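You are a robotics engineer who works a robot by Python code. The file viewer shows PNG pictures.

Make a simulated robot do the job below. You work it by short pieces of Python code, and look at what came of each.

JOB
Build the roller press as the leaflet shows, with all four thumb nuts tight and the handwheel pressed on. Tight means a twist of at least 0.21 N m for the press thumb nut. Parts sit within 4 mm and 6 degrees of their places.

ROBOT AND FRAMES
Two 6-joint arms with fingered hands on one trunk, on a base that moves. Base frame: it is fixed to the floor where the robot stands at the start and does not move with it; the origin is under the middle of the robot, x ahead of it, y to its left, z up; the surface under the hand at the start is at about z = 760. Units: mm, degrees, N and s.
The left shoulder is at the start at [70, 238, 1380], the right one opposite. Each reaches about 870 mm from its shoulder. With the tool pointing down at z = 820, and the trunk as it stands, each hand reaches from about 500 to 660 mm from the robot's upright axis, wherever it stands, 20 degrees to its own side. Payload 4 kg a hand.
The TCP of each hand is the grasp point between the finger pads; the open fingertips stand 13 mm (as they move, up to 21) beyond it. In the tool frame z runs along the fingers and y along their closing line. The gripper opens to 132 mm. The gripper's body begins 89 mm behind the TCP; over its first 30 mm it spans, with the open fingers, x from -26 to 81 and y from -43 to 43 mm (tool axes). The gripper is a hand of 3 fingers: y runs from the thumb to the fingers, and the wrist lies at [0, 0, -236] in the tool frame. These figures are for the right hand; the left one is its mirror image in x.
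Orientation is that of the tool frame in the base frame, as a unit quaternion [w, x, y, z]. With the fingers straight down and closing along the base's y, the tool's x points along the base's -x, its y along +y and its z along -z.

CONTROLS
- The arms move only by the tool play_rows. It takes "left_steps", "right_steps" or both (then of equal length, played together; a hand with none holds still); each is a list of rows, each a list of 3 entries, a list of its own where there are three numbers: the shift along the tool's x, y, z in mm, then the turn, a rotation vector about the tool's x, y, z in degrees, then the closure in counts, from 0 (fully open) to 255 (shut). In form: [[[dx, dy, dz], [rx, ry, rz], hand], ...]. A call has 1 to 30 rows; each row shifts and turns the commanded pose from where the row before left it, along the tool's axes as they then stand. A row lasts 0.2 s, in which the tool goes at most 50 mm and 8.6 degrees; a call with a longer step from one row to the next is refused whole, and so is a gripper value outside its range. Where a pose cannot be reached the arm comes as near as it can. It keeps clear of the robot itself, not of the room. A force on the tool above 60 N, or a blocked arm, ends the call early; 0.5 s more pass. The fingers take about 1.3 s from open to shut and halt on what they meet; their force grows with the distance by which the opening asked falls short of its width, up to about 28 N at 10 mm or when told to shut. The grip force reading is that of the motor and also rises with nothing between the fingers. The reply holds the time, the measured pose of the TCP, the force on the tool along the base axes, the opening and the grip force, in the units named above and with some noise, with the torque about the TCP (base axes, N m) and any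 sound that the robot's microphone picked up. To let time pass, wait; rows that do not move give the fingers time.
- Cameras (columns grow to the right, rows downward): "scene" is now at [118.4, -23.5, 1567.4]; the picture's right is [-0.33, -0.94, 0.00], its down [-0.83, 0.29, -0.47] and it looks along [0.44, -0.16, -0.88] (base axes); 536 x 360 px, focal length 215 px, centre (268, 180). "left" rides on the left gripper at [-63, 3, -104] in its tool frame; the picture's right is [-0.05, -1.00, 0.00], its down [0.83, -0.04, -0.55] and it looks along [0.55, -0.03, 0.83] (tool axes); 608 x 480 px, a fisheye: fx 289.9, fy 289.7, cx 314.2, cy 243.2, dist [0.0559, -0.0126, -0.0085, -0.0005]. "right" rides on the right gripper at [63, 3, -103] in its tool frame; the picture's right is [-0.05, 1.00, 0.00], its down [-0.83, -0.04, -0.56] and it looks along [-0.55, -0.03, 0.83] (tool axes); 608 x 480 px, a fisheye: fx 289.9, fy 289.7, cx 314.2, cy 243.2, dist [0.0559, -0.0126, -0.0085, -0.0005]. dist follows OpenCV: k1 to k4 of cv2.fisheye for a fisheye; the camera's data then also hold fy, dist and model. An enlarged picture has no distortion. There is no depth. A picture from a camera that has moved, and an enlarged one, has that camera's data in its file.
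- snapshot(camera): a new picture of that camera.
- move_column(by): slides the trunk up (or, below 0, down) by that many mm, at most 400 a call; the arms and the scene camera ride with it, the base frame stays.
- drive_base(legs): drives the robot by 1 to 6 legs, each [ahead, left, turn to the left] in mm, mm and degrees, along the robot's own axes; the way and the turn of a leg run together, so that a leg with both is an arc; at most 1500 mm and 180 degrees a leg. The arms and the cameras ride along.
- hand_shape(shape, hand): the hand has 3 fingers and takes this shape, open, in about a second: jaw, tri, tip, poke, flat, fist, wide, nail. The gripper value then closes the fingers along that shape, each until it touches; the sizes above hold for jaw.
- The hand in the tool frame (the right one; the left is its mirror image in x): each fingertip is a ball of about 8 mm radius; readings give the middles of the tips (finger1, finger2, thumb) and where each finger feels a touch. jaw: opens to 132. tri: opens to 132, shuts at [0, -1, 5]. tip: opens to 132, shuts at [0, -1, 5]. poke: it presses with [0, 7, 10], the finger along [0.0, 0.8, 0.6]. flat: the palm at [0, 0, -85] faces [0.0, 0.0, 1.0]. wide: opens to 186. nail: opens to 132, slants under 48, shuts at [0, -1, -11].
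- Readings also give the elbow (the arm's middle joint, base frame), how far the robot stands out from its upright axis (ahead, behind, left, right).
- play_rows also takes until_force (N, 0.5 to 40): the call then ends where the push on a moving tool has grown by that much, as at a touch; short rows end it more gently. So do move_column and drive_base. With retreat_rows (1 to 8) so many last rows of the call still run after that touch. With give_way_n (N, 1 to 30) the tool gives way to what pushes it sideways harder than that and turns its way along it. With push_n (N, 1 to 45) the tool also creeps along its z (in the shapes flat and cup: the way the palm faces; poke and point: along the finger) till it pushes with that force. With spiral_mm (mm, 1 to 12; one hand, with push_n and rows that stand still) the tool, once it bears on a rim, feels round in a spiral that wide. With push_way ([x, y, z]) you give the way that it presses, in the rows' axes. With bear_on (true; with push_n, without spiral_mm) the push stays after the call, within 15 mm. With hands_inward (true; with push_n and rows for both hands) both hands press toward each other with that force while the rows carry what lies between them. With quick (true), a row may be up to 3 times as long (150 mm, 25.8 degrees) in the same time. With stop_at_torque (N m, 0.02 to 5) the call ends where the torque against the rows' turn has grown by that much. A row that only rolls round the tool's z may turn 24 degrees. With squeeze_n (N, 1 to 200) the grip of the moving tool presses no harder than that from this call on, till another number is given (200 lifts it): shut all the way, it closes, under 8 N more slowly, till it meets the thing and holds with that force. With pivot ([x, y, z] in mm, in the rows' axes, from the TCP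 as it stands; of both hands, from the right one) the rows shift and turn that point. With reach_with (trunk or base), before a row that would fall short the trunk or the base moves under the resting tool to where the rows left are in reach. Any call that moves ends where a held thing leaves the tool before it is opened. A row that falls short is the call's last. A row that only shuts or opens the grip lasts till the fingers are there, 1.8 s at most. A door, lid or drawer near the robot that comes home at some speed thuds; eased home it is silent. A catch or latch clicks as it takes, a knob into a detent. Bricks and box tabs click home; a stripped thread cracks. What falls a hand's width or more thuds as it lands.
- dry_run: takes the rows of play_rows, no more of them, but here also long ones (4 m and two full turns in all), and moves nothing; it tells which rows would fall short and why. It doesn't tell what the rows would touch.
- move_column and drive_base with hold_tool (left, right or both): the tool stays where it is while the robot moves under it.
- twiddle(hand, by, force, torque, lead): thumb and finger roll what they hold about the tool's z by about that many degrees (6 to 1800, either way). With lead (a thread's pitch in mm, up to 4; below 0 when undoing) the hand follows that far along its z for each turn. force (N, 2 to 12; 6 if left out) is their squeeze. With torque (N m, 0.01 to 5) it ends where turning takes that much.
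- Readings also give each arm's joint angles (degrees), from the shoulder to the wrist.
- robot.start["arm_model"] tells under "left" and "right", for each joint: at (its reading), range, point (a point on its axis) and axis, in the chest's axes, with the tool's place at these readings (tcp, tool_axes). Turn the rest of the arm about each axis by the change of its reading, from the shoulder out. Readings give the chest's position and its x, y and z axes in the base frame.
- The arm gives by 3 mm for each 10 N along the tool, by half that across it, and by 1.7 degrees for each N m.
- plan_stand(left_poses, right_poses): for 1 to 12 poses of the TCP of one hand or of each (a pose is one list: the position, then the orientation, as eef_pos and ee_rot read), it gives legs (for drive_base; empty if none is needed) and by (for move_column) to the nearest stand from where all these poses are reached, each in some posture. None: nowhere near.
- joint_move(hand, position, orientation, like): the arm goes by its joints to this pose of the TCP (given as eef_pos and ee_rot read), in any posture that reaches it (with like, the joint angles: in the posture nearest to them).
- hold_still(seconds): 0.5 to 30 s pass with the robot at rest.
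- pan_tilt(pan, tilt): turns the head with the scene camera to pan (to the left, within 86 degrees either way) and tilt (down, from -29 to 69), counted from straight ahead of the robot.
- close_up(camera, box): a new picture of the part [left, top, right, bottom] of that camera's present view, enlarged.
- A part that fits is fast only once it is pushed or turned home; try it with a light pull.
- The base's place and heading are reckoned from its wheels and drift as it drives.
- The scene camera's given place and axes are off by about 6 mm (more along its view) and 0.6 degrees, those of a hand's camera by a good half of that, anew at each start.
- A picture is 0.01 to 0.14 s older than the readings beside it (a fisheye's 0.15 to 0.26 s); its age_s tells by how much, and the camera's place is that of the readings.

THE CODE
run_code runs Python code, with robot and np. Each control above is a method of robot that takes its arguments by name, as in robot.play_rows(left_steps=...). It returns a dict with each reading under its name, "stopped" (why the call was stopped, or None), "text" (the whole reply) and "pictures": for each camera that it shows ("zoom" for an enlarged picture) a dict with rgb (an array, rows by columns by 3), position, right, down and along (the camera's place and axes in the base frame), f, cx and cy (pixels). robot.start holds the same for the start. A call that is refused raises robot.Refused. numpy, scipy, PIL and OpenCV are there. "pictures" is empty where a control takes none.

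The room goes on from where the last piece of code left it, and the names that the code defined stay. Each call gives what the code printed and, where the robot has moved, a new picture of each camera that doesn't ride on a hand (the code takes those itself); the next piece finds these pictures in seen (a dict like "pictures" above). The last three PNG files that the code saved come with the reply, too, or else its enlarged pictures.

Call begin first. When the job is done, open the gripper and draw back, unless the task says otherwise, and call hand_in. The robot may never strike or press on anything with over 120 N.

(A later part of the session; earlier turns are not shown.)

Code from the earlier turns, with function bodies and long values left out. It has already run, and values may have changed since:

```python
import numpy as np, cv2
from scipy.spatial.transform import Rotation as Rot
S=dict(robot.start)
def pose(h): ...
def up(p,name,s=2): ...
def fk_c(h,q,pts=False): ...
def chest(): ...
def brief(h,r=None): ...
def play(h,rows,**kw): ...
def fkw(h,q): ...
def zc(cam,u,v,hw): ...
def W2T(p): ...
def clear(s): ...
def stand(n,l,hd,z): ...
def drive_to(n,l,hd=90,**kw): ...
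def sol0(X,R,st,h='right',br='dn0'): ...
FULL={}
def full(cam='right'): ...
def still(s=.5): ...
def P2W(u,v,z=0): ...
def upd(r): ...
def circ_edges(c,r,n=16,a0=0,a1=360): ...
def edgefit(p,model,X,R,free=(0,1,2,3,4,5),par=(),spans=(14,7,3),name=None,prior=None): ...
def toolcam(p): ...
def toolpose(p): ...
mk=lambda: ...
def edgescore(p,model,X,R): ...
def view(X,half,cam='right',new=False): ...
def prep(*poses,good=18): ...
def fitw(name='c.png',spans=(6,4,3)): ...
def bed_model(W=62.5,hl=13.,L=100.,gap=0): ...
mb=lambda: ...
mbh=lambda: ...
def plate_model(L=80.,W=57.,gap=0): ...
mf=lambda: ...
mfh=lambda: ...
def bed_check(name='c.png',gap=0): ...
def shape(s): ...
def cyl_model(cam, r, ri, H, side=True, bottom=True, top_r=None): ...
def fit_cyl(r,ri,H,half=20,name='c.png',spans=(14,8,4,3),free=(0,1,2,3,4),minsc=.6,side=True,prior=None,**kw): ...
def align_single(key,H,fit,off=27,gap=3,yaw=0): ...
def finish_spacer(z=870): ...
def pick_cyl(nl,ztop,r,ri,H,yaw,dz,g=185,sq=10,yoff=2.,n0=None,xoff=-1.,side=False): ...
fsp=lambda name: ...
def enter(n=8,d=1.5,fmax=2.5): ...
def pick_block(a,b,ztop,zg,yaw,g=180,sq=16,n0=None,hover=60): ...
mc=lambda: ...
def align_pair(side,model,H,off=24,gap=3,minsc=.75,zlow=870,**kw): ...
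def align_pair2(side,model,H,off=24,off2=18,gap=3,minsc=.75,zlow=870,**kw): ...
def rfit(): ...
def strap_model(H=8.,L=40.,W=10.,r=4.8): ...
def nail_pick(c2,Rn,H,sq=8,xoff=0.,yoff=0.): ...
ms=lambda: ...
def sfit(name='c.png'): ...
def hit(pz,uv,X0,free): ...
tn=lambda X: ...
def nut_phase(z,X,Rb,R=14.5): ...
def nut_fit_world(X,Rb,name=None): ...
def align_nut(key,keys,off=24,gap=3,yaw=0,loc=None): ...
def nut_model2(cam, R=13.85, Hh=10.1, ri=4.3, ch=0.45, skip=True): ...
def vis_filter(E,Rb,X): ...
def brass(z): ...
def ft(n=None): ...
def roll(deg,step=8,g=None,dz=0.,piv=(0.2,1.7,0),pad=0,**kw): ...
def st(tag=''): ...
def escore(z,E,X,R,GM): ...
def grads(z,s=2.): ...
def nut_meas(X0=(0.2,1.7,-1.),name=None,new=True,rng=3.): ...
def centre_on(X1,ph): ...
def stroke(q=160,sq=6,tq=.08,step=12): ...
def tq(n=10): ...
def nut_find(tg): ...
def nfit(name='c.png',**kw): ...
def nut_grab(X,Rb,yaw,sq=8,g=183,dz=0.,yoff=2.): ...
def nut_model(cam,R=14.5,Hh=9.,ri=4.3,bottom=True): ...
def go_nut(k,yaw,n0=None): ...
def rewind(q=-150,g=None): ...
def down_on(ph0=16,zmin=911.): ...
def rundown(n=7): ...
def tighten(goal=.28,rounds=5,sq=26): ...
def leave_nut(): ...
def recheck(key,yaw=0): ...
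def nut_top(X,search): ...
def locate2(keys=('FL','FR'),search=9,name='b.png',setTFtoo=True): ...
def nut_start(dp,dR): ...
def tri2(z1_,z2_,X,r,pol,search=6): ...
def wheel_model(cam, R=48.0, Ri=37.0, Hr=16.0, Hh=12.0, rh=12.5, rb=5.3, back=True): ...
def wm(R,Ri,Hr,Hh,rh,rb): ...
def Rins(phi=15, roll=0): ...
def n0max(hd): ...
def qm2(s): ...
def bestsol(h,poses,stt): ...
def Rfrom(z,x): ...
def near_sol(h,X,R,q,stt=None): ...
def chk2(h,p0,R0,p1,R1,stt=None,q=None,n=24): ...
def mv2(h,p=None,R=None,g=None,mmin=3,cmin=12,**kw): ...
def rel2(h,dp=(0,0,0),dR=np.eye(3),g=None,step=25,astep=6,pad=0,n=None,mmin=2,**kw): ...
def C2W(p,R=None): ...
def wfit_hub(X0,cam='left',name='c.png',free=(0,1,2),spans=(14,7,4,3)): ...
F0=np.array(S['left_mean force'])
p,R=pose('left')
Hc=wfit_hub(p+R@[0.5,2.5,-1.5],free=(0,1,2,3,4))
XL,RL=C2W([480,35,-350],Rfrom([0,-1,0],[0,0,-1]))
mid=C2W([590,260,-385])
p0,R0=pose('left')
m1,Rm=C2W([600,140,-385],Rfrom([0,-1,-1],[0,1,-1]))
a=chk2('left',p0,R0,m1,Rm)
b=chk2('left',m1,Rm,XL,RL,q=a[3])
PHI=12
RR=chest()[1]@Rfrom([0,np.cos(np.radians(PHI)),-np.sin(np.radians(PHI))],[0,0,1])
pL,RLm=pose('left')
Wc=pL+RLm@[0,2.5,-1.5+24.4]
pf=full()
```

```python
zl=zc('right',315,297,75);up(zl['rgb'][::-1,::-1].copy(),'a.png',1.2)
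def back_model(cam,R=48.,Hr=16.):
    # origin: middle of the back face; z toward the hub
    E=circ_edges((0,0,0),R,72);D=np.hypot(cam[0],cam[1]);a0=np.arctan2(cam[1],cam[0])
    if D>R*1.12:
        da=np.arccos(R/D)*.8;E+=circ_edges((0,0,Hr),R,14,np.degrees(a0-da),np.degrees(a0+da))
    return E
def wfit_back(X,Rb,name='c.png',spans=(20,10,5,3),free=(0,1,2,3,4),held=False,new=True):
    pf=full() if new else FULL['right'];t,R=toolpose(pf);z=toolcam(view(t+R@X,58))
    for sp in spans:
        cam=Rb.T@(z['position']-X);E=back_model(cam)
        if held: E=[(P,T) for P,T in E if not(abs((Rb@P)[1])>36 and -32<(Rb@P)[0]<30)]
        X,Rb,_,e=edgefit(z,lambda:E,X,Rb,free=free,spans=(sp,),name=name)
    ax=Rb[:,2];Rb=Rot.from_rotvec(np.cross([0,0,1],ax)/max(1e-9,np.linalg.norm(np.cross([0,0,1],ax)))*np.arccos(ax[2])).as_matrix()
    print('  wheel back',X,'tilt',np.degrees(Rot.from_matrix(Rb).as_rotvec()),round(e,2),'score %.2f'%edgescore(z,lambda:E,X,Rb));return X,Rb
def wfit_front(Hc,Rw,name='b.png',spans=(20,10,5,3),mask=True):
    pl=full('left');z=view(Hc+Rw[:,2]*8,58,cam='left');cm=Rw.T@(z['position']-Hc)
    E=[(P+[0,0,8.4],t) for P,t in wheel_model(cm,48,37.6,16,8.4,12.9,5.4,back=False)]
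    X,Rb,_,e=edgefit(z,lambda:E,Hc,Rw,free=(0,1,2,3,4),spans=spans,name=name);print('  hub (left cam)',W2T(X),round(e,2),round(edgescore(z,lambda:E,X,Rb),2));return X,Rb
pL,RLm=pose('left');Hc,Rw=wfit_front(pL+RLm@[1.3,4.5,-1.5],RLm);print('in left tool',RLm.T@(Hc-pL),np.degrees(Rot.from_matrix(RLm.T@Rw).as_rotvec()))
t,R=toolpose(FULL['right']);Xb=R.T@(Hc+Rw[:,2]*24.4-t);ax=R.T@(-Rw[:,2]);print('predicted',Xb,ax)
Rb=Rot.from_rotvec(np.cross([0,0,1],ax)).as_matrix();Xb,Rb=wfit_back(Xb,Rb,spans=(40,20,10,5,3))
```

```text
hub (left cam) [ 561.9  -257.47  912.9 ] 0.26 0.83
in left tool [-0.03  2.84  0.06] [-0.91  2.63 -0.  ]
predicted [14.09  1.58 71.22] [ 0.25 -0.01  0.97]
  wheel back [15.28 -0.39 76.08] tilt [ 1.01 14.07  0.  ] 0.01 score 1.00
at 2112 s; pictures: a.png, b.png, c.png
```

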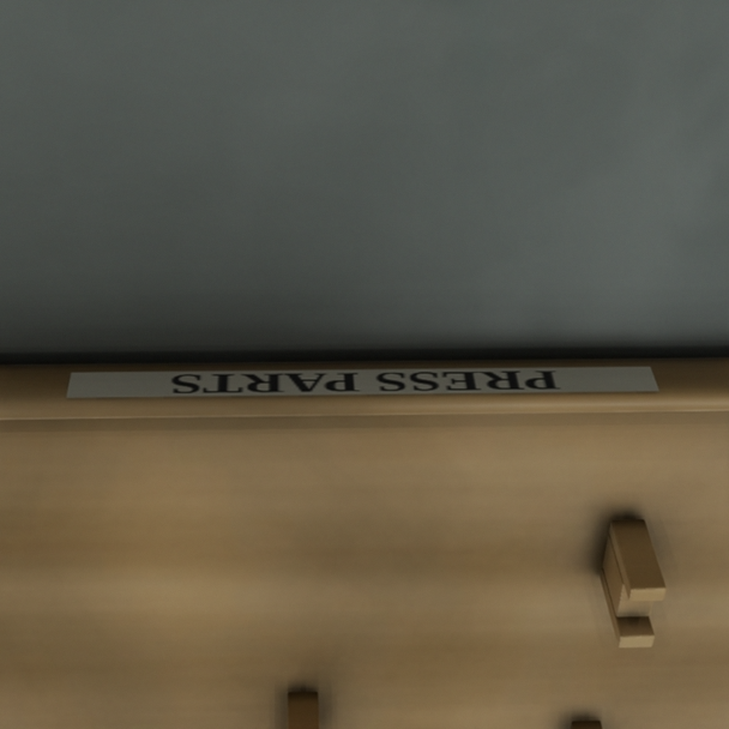

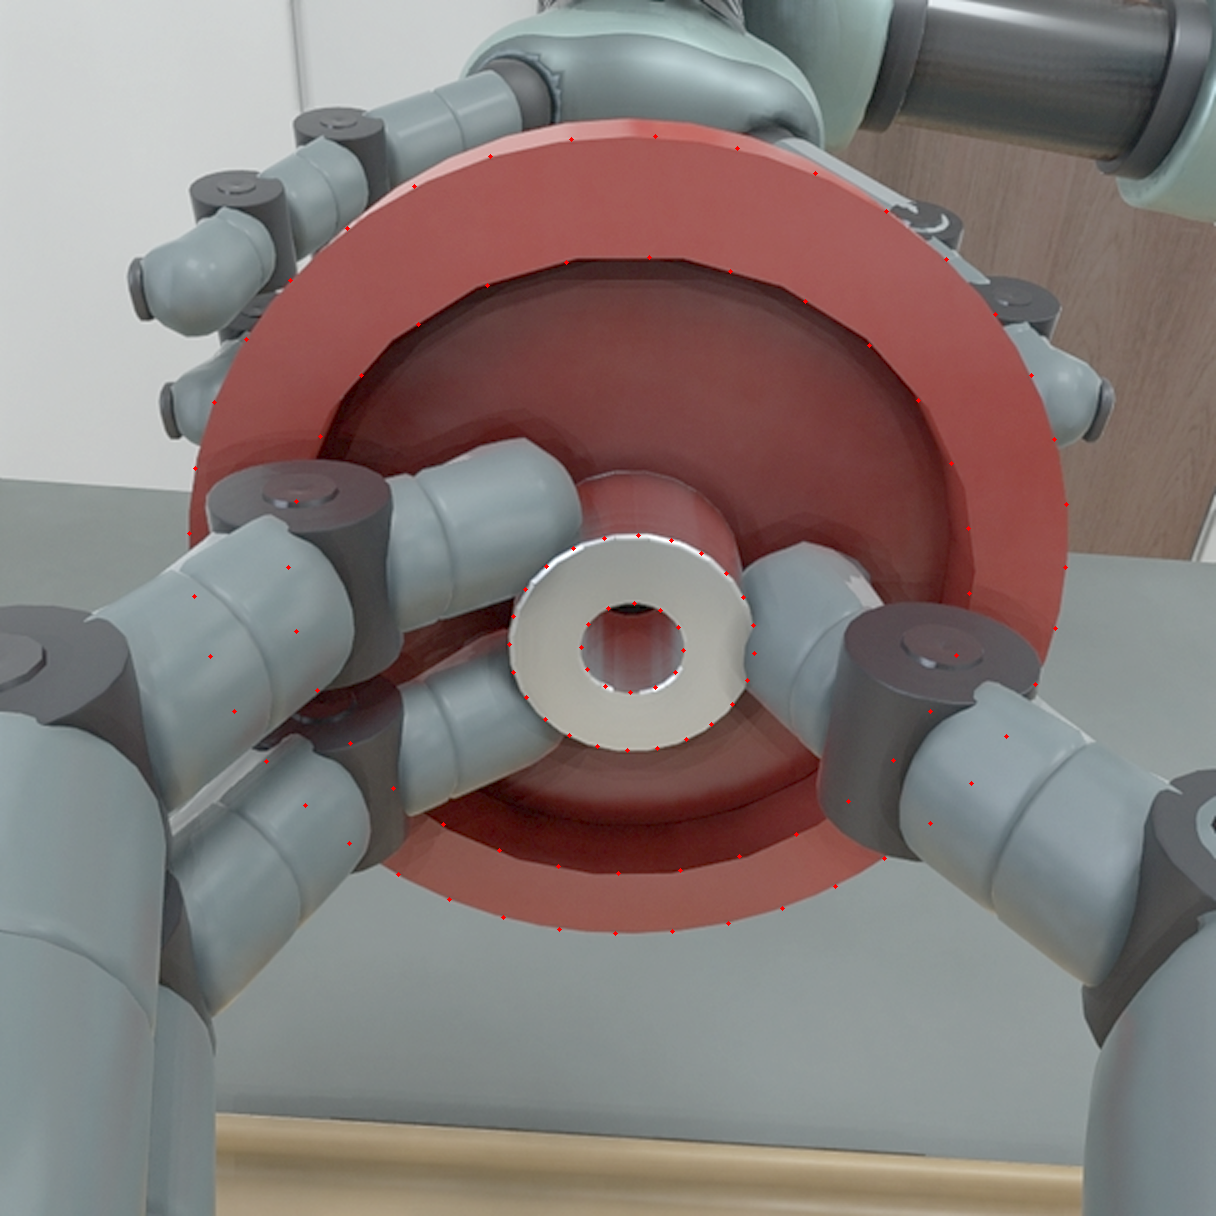

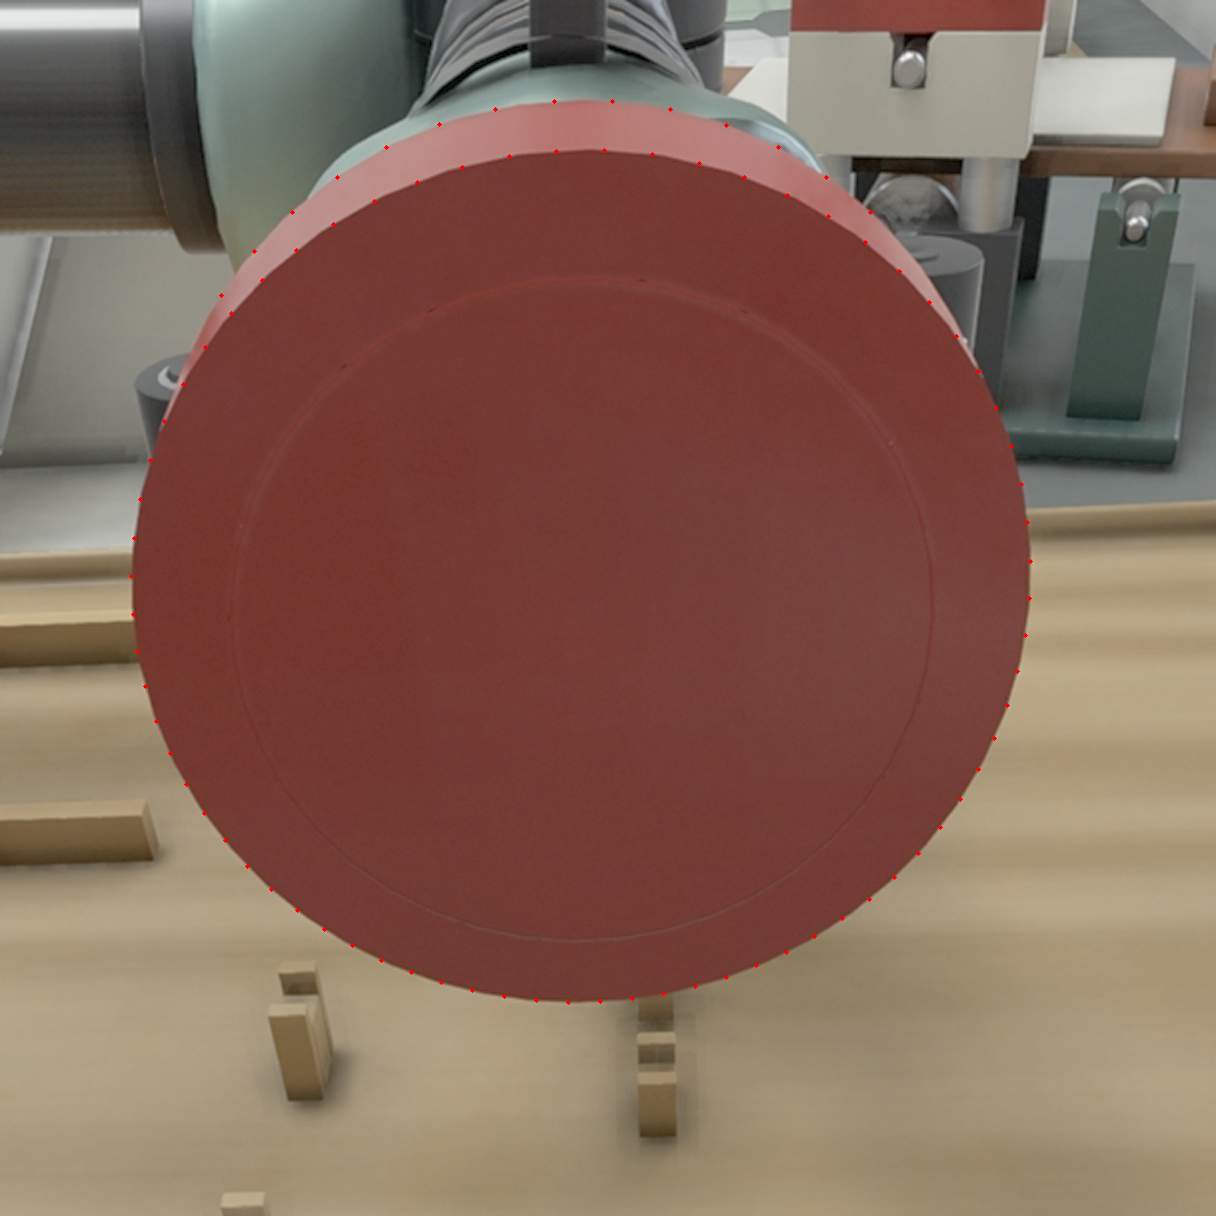

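```python
Rtg=Rot.from_rotvec(np.radians([0,8,0])).as_matrix();Xtg=np.array([0,.65,4.7])-8*Rtg[:,2]
def wheel_step(Xb,Rb,back):
    dR=Rb@Rtg.T;Xt=Xtg+back*Rtg[:,2];dp=Xb-dR@Xt;print('  step',dp,np.degrees(Rot.from_matrix(dR).as_rotvec()));rel2('right',dp,dR,step=15,pad=2);return Xt,Rtg.copy()
play('right',[[[0,0,0],[0,0,0],15]]*1)
Xb,Rb=wheel_step(Xb,Rb,35);still();Xb,Rb=wfit_back(Xb,Rb);print('expected',Xtg+35*Rtg[:,2])
Xb,Rb=wheel_step(Xb,Rb,0);still();Xb,Rb=wfit_back(Xb,Rb,held=True);print('expected',Xtg,S.get('right_touch'),S['left_mean force'])
up(full('left'),'b.png',1.5)
```

```text
step [ 8.21 -0.49 45.21] [ 1.    6.07 -0.07]
  wheel back [ 2.45  1.02 31.37] tilt [-0.17  8.17  0.  ] 0.03 score 1.00
expected [ 3.76  0.65 31.44]
  step [ 3.57  0.38 34.59] [-0.17  0.17  0.01]
  wheel back [-0.98  0.   -3.36] tilt [0.29 8.23 0.  ] 0.03 score 1.00
expected [-1.11  0.65 -3.22] None [0.26, -0.14, -2.3]
at 2117 s; pictures: scene, c.png, b.png
```

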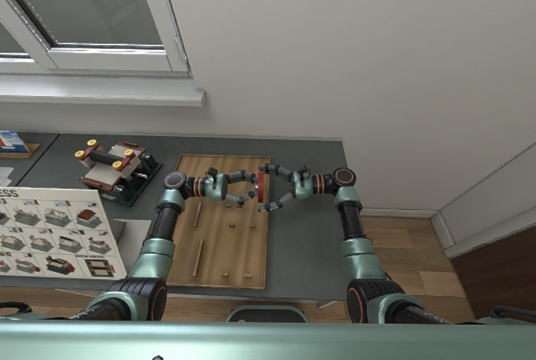

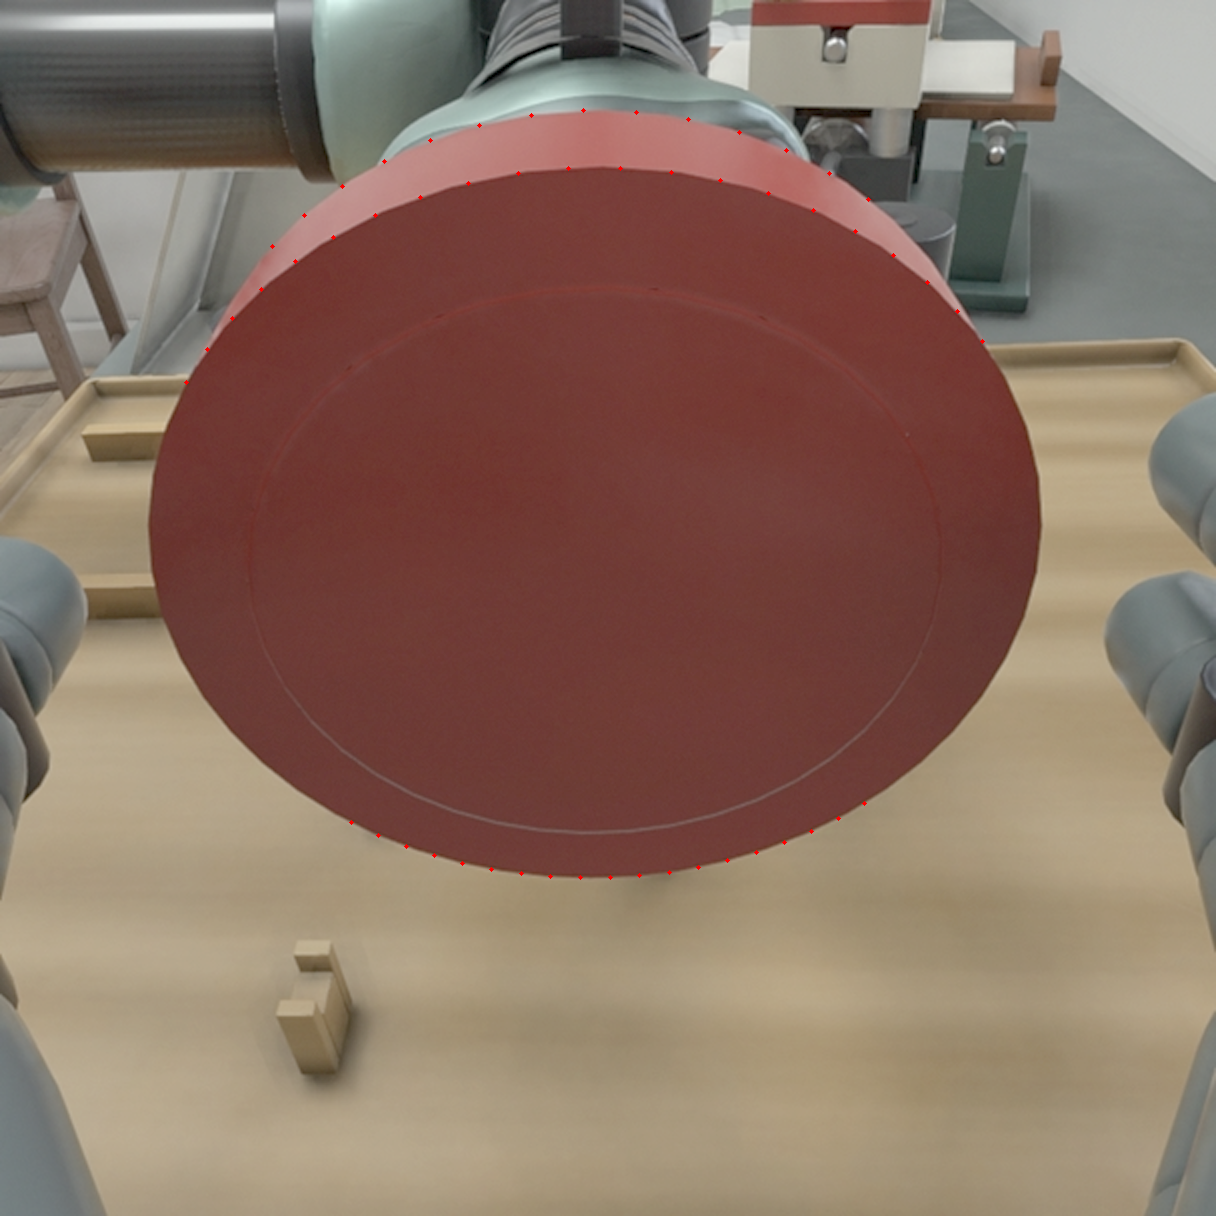

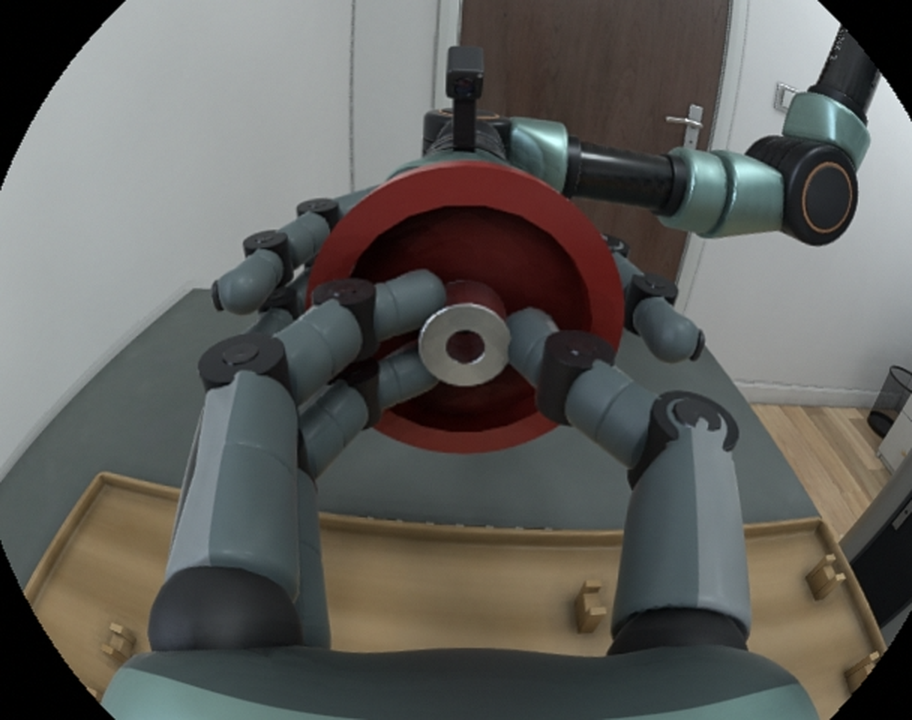

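```python
still();brief('right');brief('left')
Xb,Rb=wfit_back(Xb,Rb,held=True,name=None,spans=(10,5,3))
rel2('right',(Xb-Xtg)*[1,1,1],pad=1)
play('right',[[[0,0,0],[0,0,0],55]]*1);still();print(S['right_width'],S['right_fingertips'],S.get('right_touch'))
play('right',[[[0,0,0],[0,0,0],255]]*2,squeeze_n=20);still(1)
print(S['right_width'],S['right_grip_force'],S['right_fingertips'],S.get('right_touch'))
print('forces',S['right_mean force'],S['left_mean force'])
Xb,Rb=wfit_back(Xtg.copy(),Rb,held=True,spans=(10,5,3));up(full('left'),'b.png',1.5)
```

```text
right t 2117.4 pos [ 434.7 -481.   911. ] yaw -111.2 z [0.36, 0.928, -0.1] F [0.1, -0.3, 0.1] T [0.03, 0.03, -0.03] w 123.9 gf 0.0 stop None
left t 2117.4 pos [ 439.1 -464.8  911.7] yaw -112.0 z [-0.374, -0.927, 0.001] F [-0.1, 0.5, -2.1] T [0.02, 0.0, 0.04] w 18.6 gf 17.9 stop None
  wheel back [-0.89  0.03 -3.25] tilt [0.29 8.22 0.  ] 0.03 score 1.00
102.9 [[12.9, 58.7, 6.2], [-11.6, 59.4, 4.2], [-0.1, -59.7, 5.2]] None
82.7 20.3 [[12.2, 50.9, 4.7], [-12.4, 48.1, 5.7], [-0.5, -52.6, 4.0]] [[8.9, 46.6, 5.5], [-9.6, 42.4, 4.9], [-1.6, -47.1, 4.6]]
forces [0.75, 0.09, 0.57] [-0.84, -0.26, -2.8]
  wheel back [-1.68  0.87 -3.86] tilt [-0.89  9.41  0.  ] 0.02 score 1.00
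at 2122 s; pictures: scene, c.png, b.png
```

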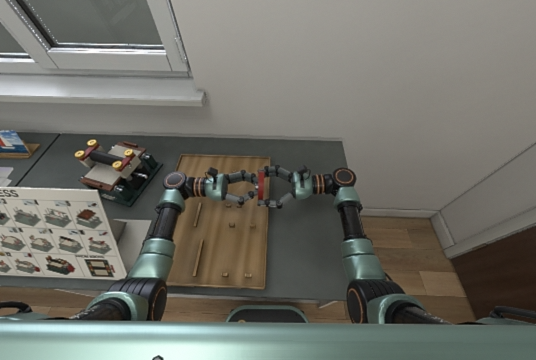

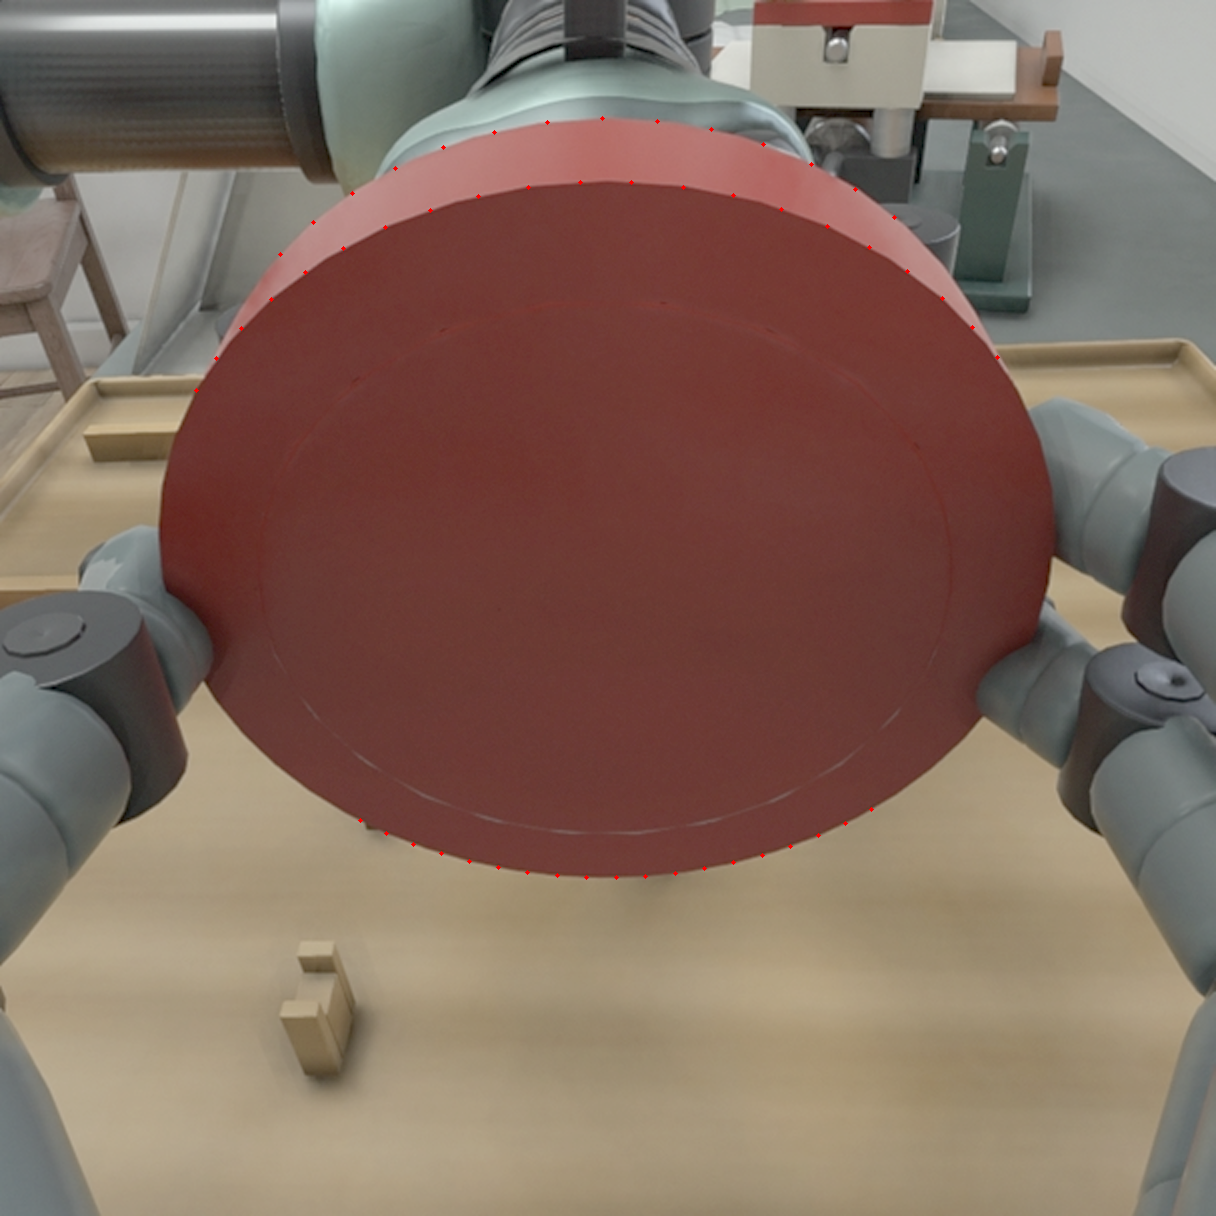

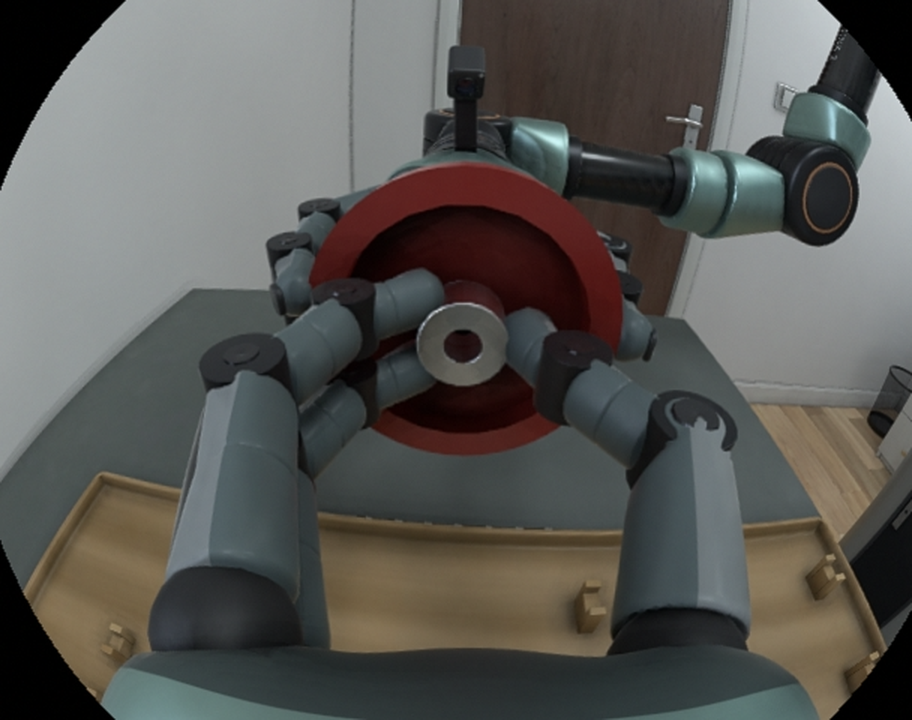

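```python
play('left',[[[0,0,0],[0,0,0],200]]*2);still(1.5)
print(S['left_width'],S.get('left_touch'),'forces',S['right_mean force'],S['left_mean force'],S['right_width'],S.get('right_touch'))
Xb,Rb=wfit_back(Xb,Rb,held=True,spans=(10,5,3),name=None);still(3);Xb,Rb=wfit_back(Xb,Rb,held=True,spans=(6,3))
print(S['right_width'],S['right_fingertips'],S.get('right_touch'))
```

```text
27.9 None forces [0.08, -0.06, 0.07] [-0.14, 0.0, -0.12] 82.4 [[9.0, 46.0, 5.0], [-10.2, 42.9, 4.3], [-2.0, -47.1, 4.8]]
  wheel back [-1.88  0.71 -3.83] tilt [-0.93  9.39  0.  ] 0.04 score 1.00
  wheel back [-1.87  0.71 -3.83] tilt [-0.92  9.39  0.  ] 0.02 score 1.00
82.4 [[12.2, 50.9, 4.7], [-12.4, 48.1, 5.7], [-0.5, -52.6, 4.0]] [[9.0, 46.2, 4.5], [-9.6, 43.3, 4.9], [-1.3, -47.3, 4.0]]
at 2129 s; pictures: scene, c.png
```

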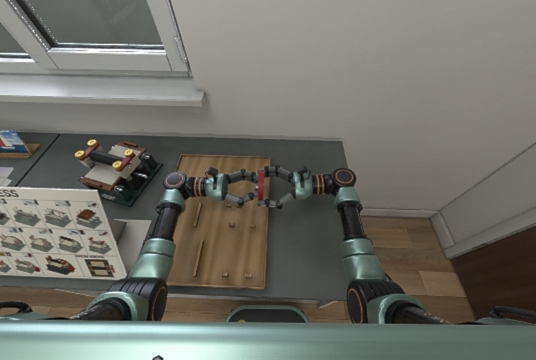

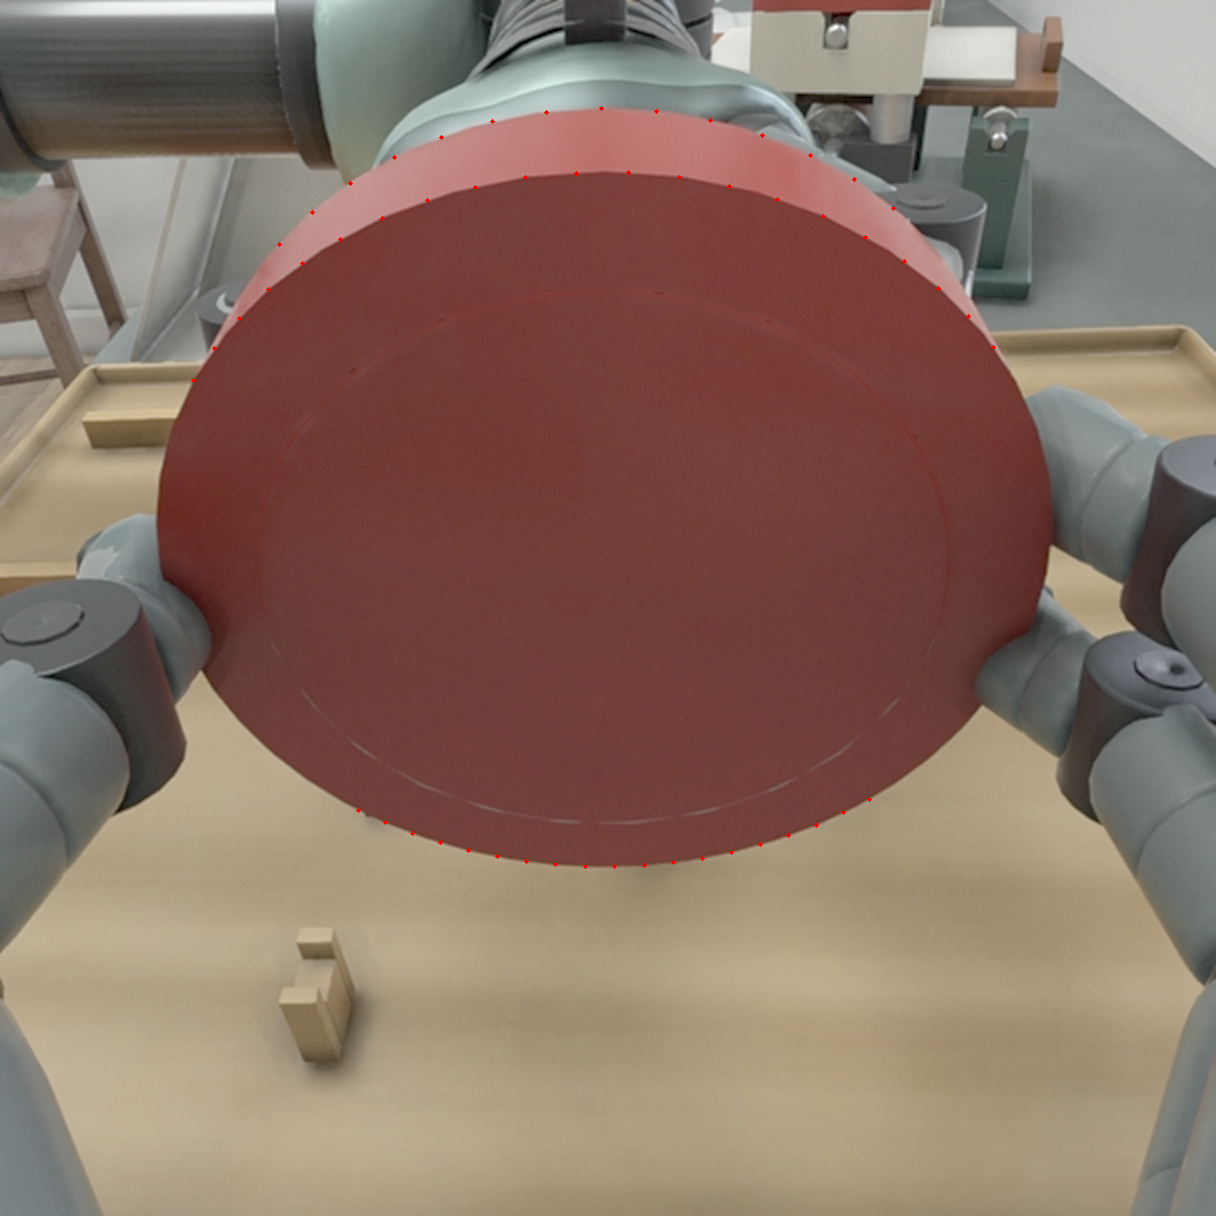

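```python
rel2('left',(0,0,-4),step=2,pad=3);print(S['right_mean force'],S['left_mean force'],S.get('left_touch'),S['right_ft_torque'])
Xb,Rb=wfit_back(Xb,Rb,held=True,spans=(8,3),name=None)
rel2('left',(0,0,-8),step=3,pad=3);print(S['right_mean force'],S['left_mean force'],S.get('left_touch'),S['right_ft_torque'])
Xb,Rb=wfit_back(Xb,Rb,held=True,spans=(8,3),name=None);still(1);print(S['text'])
up(full('left'),'b.png',1.5);up(zc('scene',262,186,45),'a.png',2)
```

```text
[0.33, -0.16, -0.15] [0.09, 0.05, 0.02] None [0.0, 0.02, 0.01]
  wheel back [-1.86  0.71 -3.88] tilt [-0.93  9.43  0.  ] 0.01 score 1.00
[0.18, 0.31, 0.0] [0.31, 0.16, 0.11] None [-0.02, -0.03, -0.03]
  wheel back [-1.86  0.72 -3.87] tilt [-0.91  9.42  0.  ] 0.03 score 1.00
t: 2132.3
left_eef_pos: [443.9, -453.8, 912.6]
left_ee_rot: [-0.393, -0.583, -0.398, 0.589]
left_wrist_force: [0.2, 0.4, -0.8]
left_mean force: [-0.08, 0.08, 0.11]
left_ft_torque: [-0.01, 0.0, -0.03]
left_width: 27.9
left_grip_force: 0.2
left_shape: jaw
left_fingertips: [[-11.5, 22.1, 4.8], [11.2, 22.0, 5.3], [0.0, -22.4, 3.7]]
left_joint angles: [12.6, 6.0, 0.0, 74.4, 95.9, -91.7, -2.5]
left_elbow: [233.8, -128.7, 962.3]
right_eef_pos: [432.6, -481.0, 910.2]
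right_ee_rot: [-0.381, 0.613, 0.418, 0.552]
right_wrist_force: [-0.5, 0.2, 0.6]
right_mean force: [-0.04, 0.15, 0.0]
right_ft_torque: [0.0, 0.02, -0.02]
right_width: 82.4
right_grip_force: 20.0
right_shape: jaw
right_fingertips: [[12.2, 50.9, 4.7], [-12.4, 48.1, 5.7], [-0.5, -52.6, 4.0]]
right_touch: [[8.6, 46.1, 5.4], [-10.9, 43.0, 5.2], [-2.0, -46.9, 3.9]]
right_joint angles: [12.6, -2.8, 0.0, 78.8, 81.5, -90.3, 1.6]
right_elbow: [51.7, -584.7, 958.3]
trunk travel left (down, up): [-711.0, 229.0]
robot x, y, heading: [-24.7, -319.2, -21.8]
stands out: [559.0, 257.0, 323.0, 295.0]
chest position: [-19.6, -317.4, 1263.2]
chest axes: [[0.928, -0.3725, -0.0025], [0.3725, 0.928, -0.0002], [0.0024, -0.0007, 1.0]]
head pan, tilt: [-0.1, 55.0]
at 2132 s; pictures: scene, b.png, a.png
```

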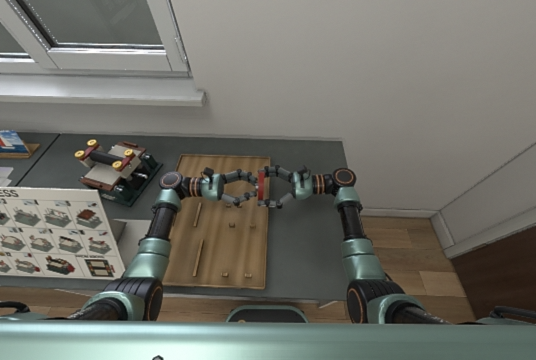

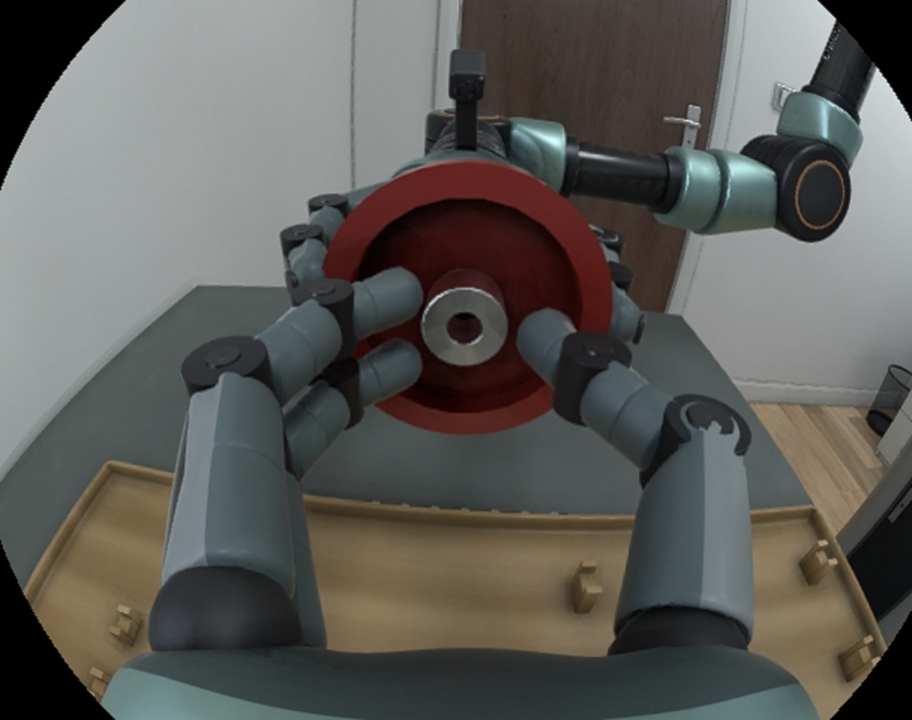

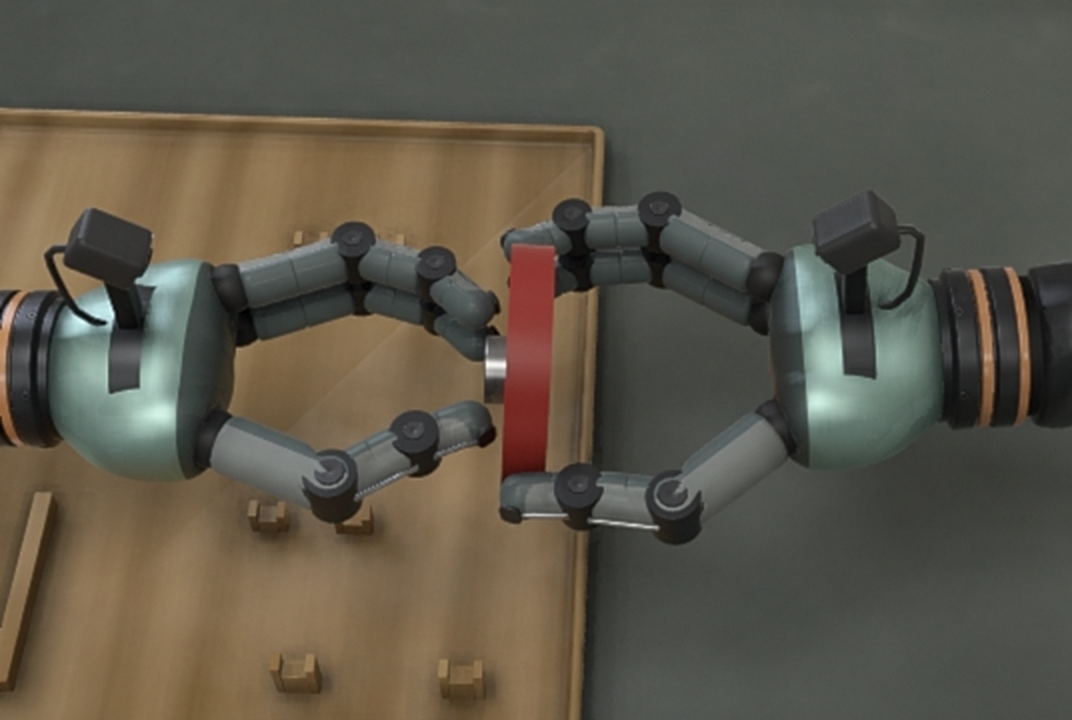

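```python
rel2('left',(0,0,-40),step=15,pad=2);still()
Xb,Rb=wfit_back(Xb,Rb,held=True,spans=(6,3),name=None);t,R=toolpose(FULL['right']);ax=R@Rb[:,2];Hp=t+R@Xb+24.4*ax
pL,RLm=pose('left');Hc,Rw=wfit_front(Hp+RLm@[0,1,-3],RLm,spans=(30,15,8,4,3))
print('hub from left cam minus from right cam (right tool axes)',R.T@(Hc-Hp),'axis by left cam',R.T@(-Rw[:,2]),'by right cam',Rb[:,2])
WH=dict(X=Xb.copy(),R=Rb.copy())
upd(robot.move_column(by=170.));still();print(S['right_mean force'])
qpark=[-5,14,0,138,0,-38,0];XP,RPk=fkw('left',qpark);p0,R0=pose('left');print(chest()[1].T@(XP-chest()[0]),np.round(chest()[1].T@RPk,2))
m1=C2W([470,190,-200]);a=chk2('left',p0,R0,m1,R0);print(a);print(chk2('left',m1,R0,XP,RPk,q=a[3]))
```

```text
wheel back [-1.85  0.72 -3.89] tilt [-0.91  9.44  0.  ] 0.04 score 1.00
  hub (left cam) [ 561.64 -257.3   912.17] 0.26 0.9
hub from left cam minus from right cam (right tool axes) [-0.66  0.97 -2.59] axis by left cam [0.17 0.02 0.99] by right cam [0.16 0.02 0.99]
[0.37, -0.36, -2.2]
[ 554.67  254.15 -104.25] [[ 0.02 -0.09  1.  ]
 [ 0.97 -0.24 -0.04]
 [ 0.24  0.97  0.09]]
(np.float64(21.279404719634655), np.float64(44.579984419764955), np.float64(1.286021070346024), array([ 13.44,  33.09,   0.  ,  90.65, 123.27, -89.7 ,  14.45]))
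(np.float64(3.214062398884039), np.float64(126.55623259553153), np.float64(17.40686503360925), array([ -5.09,  14.6 ,   0.  , 138.  ,  -0.28, -37.76,   0.83]))
at 2137 s; pictures: scene, b.png
```

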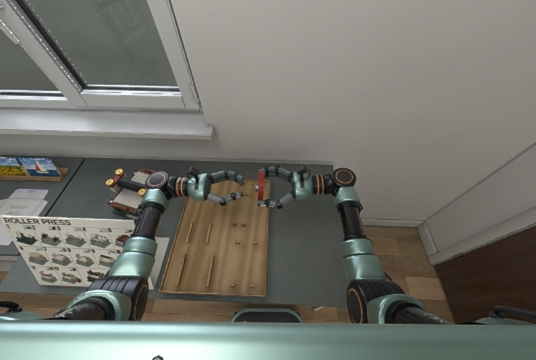

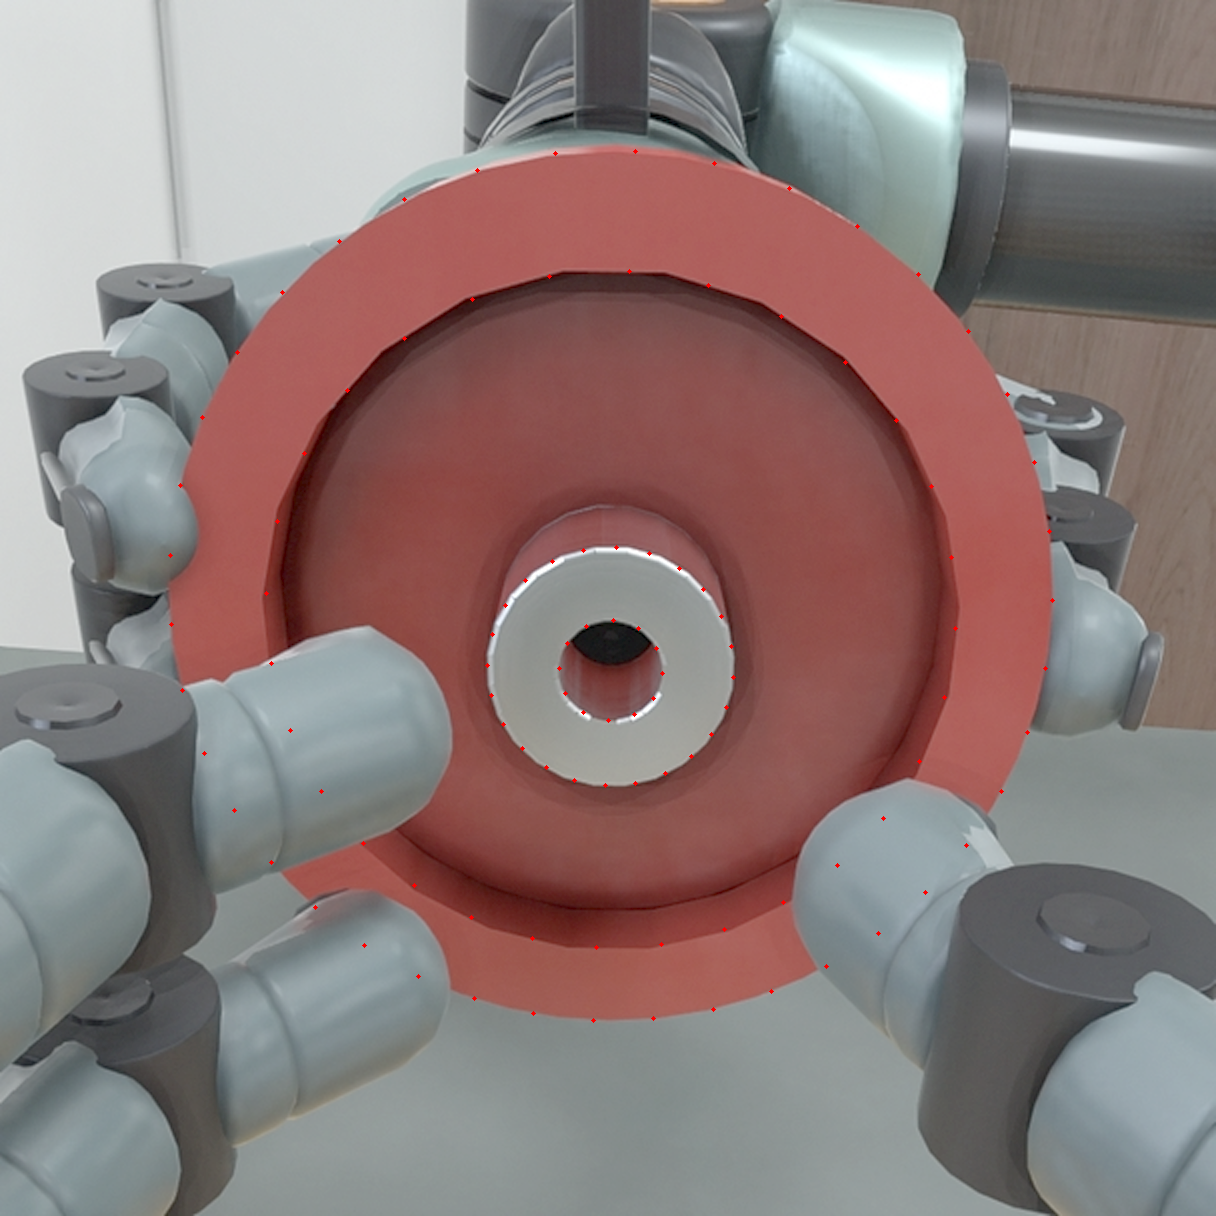

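```python
mv2('left',m1,R0,step=30);mv2('left',XP,RPk,step=25,astep=4);print(S['left_joint angles'],S['stands out'])
ZA=820.
def ins_pose(uh,v=0.,z=None):
    # tool pose that puts the hub's face at u=uh on the shaft's axis
    Rw=Rins(0);Rn=Rw@WH['R'].T;return P2W(uh,v,ZA if z is None else z)-Rn@(WH['X']+24.4*WH['R'][:,2]),Rn
for l0 in(80,120,160,200,240):
    out=[]
    for z in(1210,1240,1270,1300):
        stt=stand(85,l0,0,z);b=bestsol('right',[ins_pose(100),ins_pose(165),ins_pose(150,0,880)],stt);s=sol0(*ins_pose(100),stt);sl=sol0(*(lambda x:(stt[0]+stt[1]@x[0],stt[1]@x[1]))(fk_c('left',qpark)),stt,'left')
        out.append((z,round(b[0]),None if s is None else round(clear(s)),round(clear(sl))))
    print(l0,out)
```

```text
left t 2139.1 pos [ 484.3 -317.1 1234.9] yaw -112.1 z [-0.376, -0.927, 0.003] F [0.4, -0.3, 0.3] T [0.01, -0.05, 0.03] w 27.9 gf 0.0 stop None
left t 2146.8 pos [ 588.4 -289.1 1327.7] yaw 138.8 z [0.91, -0.408, 0.078] F [0.5, -0.5, 0.7] T [0.0, -0.02, -0.02] w 27.9 gf 0.0 stop None
[-5.5, 13.0, 0.0, 138.9, -0.3, -38.5, -0.9] [576.0, 257.0, 369.0, 295.0]
80 [(1210, 10, 128, 23), (1240, 14, 128, 46), (1270, 15, 130, 70), (1300, 3, 132, 94)]
120 [(1210, 10, 124, 23), (1240, 18, 124, 46), (1270, 19, 124, 70), (1300, 8, 126, 94)]
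160 [(1210, 11, 119, 23), (1240, 21, 119, 46), (1270, 23, 118, 70), (1300, 10, 119, 94)]
200 [(1210, 13, 110, 23), (1240, 23, 112, 46), (1270, 24, 109, 70), (1300, 9, 107, 94)]
240 [(1210, 15, 100, 23), (1240, 25, 101, 46), (1270, 22, 97, 70), (1300, 4, 95, 94)]
at 2147 s; pictures: scene
```

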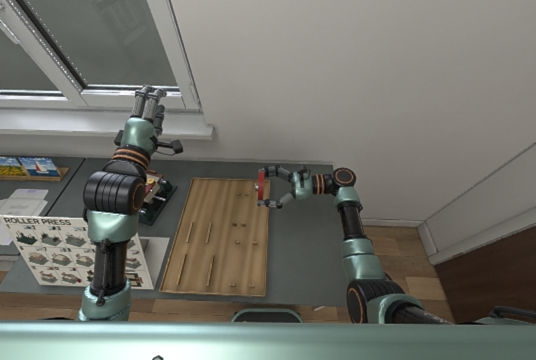

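```python
for z in(1220,1240,1260,1280):
    stt=stand(60,170,0,z);print(z,bestsol('right',[ins_pose(100),ins_pose(175),ins_pose(150,0,880)],stt))
stt=stand(60,170,0,1250);X,R=ins_pose(175);Xc=stt[1].T@(X-stt[0]);Rc=stt[1].T@R;print(Xc)
mv2('right',*C2W(Xc,Rc),step=20,astep=4)
drive_to(35,-315,0);drive_to(35,170,0);drive_to(60,170,0);still();brief('right')
upd(robot.pan_tilt(pan=5,tilt=50))
pf=full();up(pf,'a.png',2);Xb,Rb=wfit_back(WH['X'],WH['R'],held=True,spans=(8,3),name=None)
```

```text
1220 (np.float64(18.40774483142506), 'dn0', array([ 21.,   7.,   0.,  71.,  86., -79.,   5.]))
1240 (np.float64(23.7744516783458), 'dn0', array([ 21.,   7.,   0.,  67.,  87., -78.,   1.]))
1260 (np.float64(16.850498436654824), 'dn0', array([ 22.,   7.,   0.,  63.,  87., -78.,  -3.]))
1280 (np.float64(4.438234043283181), 'dn0', array([ 23.,   6.,   0.,  57.,  88., -78.,  -8.]))
[ 576.32  -91.41 -428.81]
right t 2149.3 pos [ 480.7 -616.5 1003.5] yaw -125.8 z [0.576, 0.801, -0.162] F [-0.4, -0.4, -2.7] T [0.01, 0.0, -0.04] w 82.1 gf 20.5 stop None
stand [  34.34 -310.44] 0.2 t 2150.9 None
stand [ 37.  160.9] -0.0 t 2154.2 None
stand [ 63.73 167.86] -0.1 t 2155.7 None
right t 2156.2 pos [ 639.2 -182.1 1005.2] yaw -125.8 z [0.576, 0.8, -0.166] F [-0.4, -0.3, -3.3] T [-0.01, 0.0, -0.02] w 82.0 gf 20.5 stop None
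  wheel back [-2.01  0.59 -3.88] tilt [-0.97  9.23  0.  ] 0.12 score 1.00
at 2157 s; pictures: scene, a.png
```

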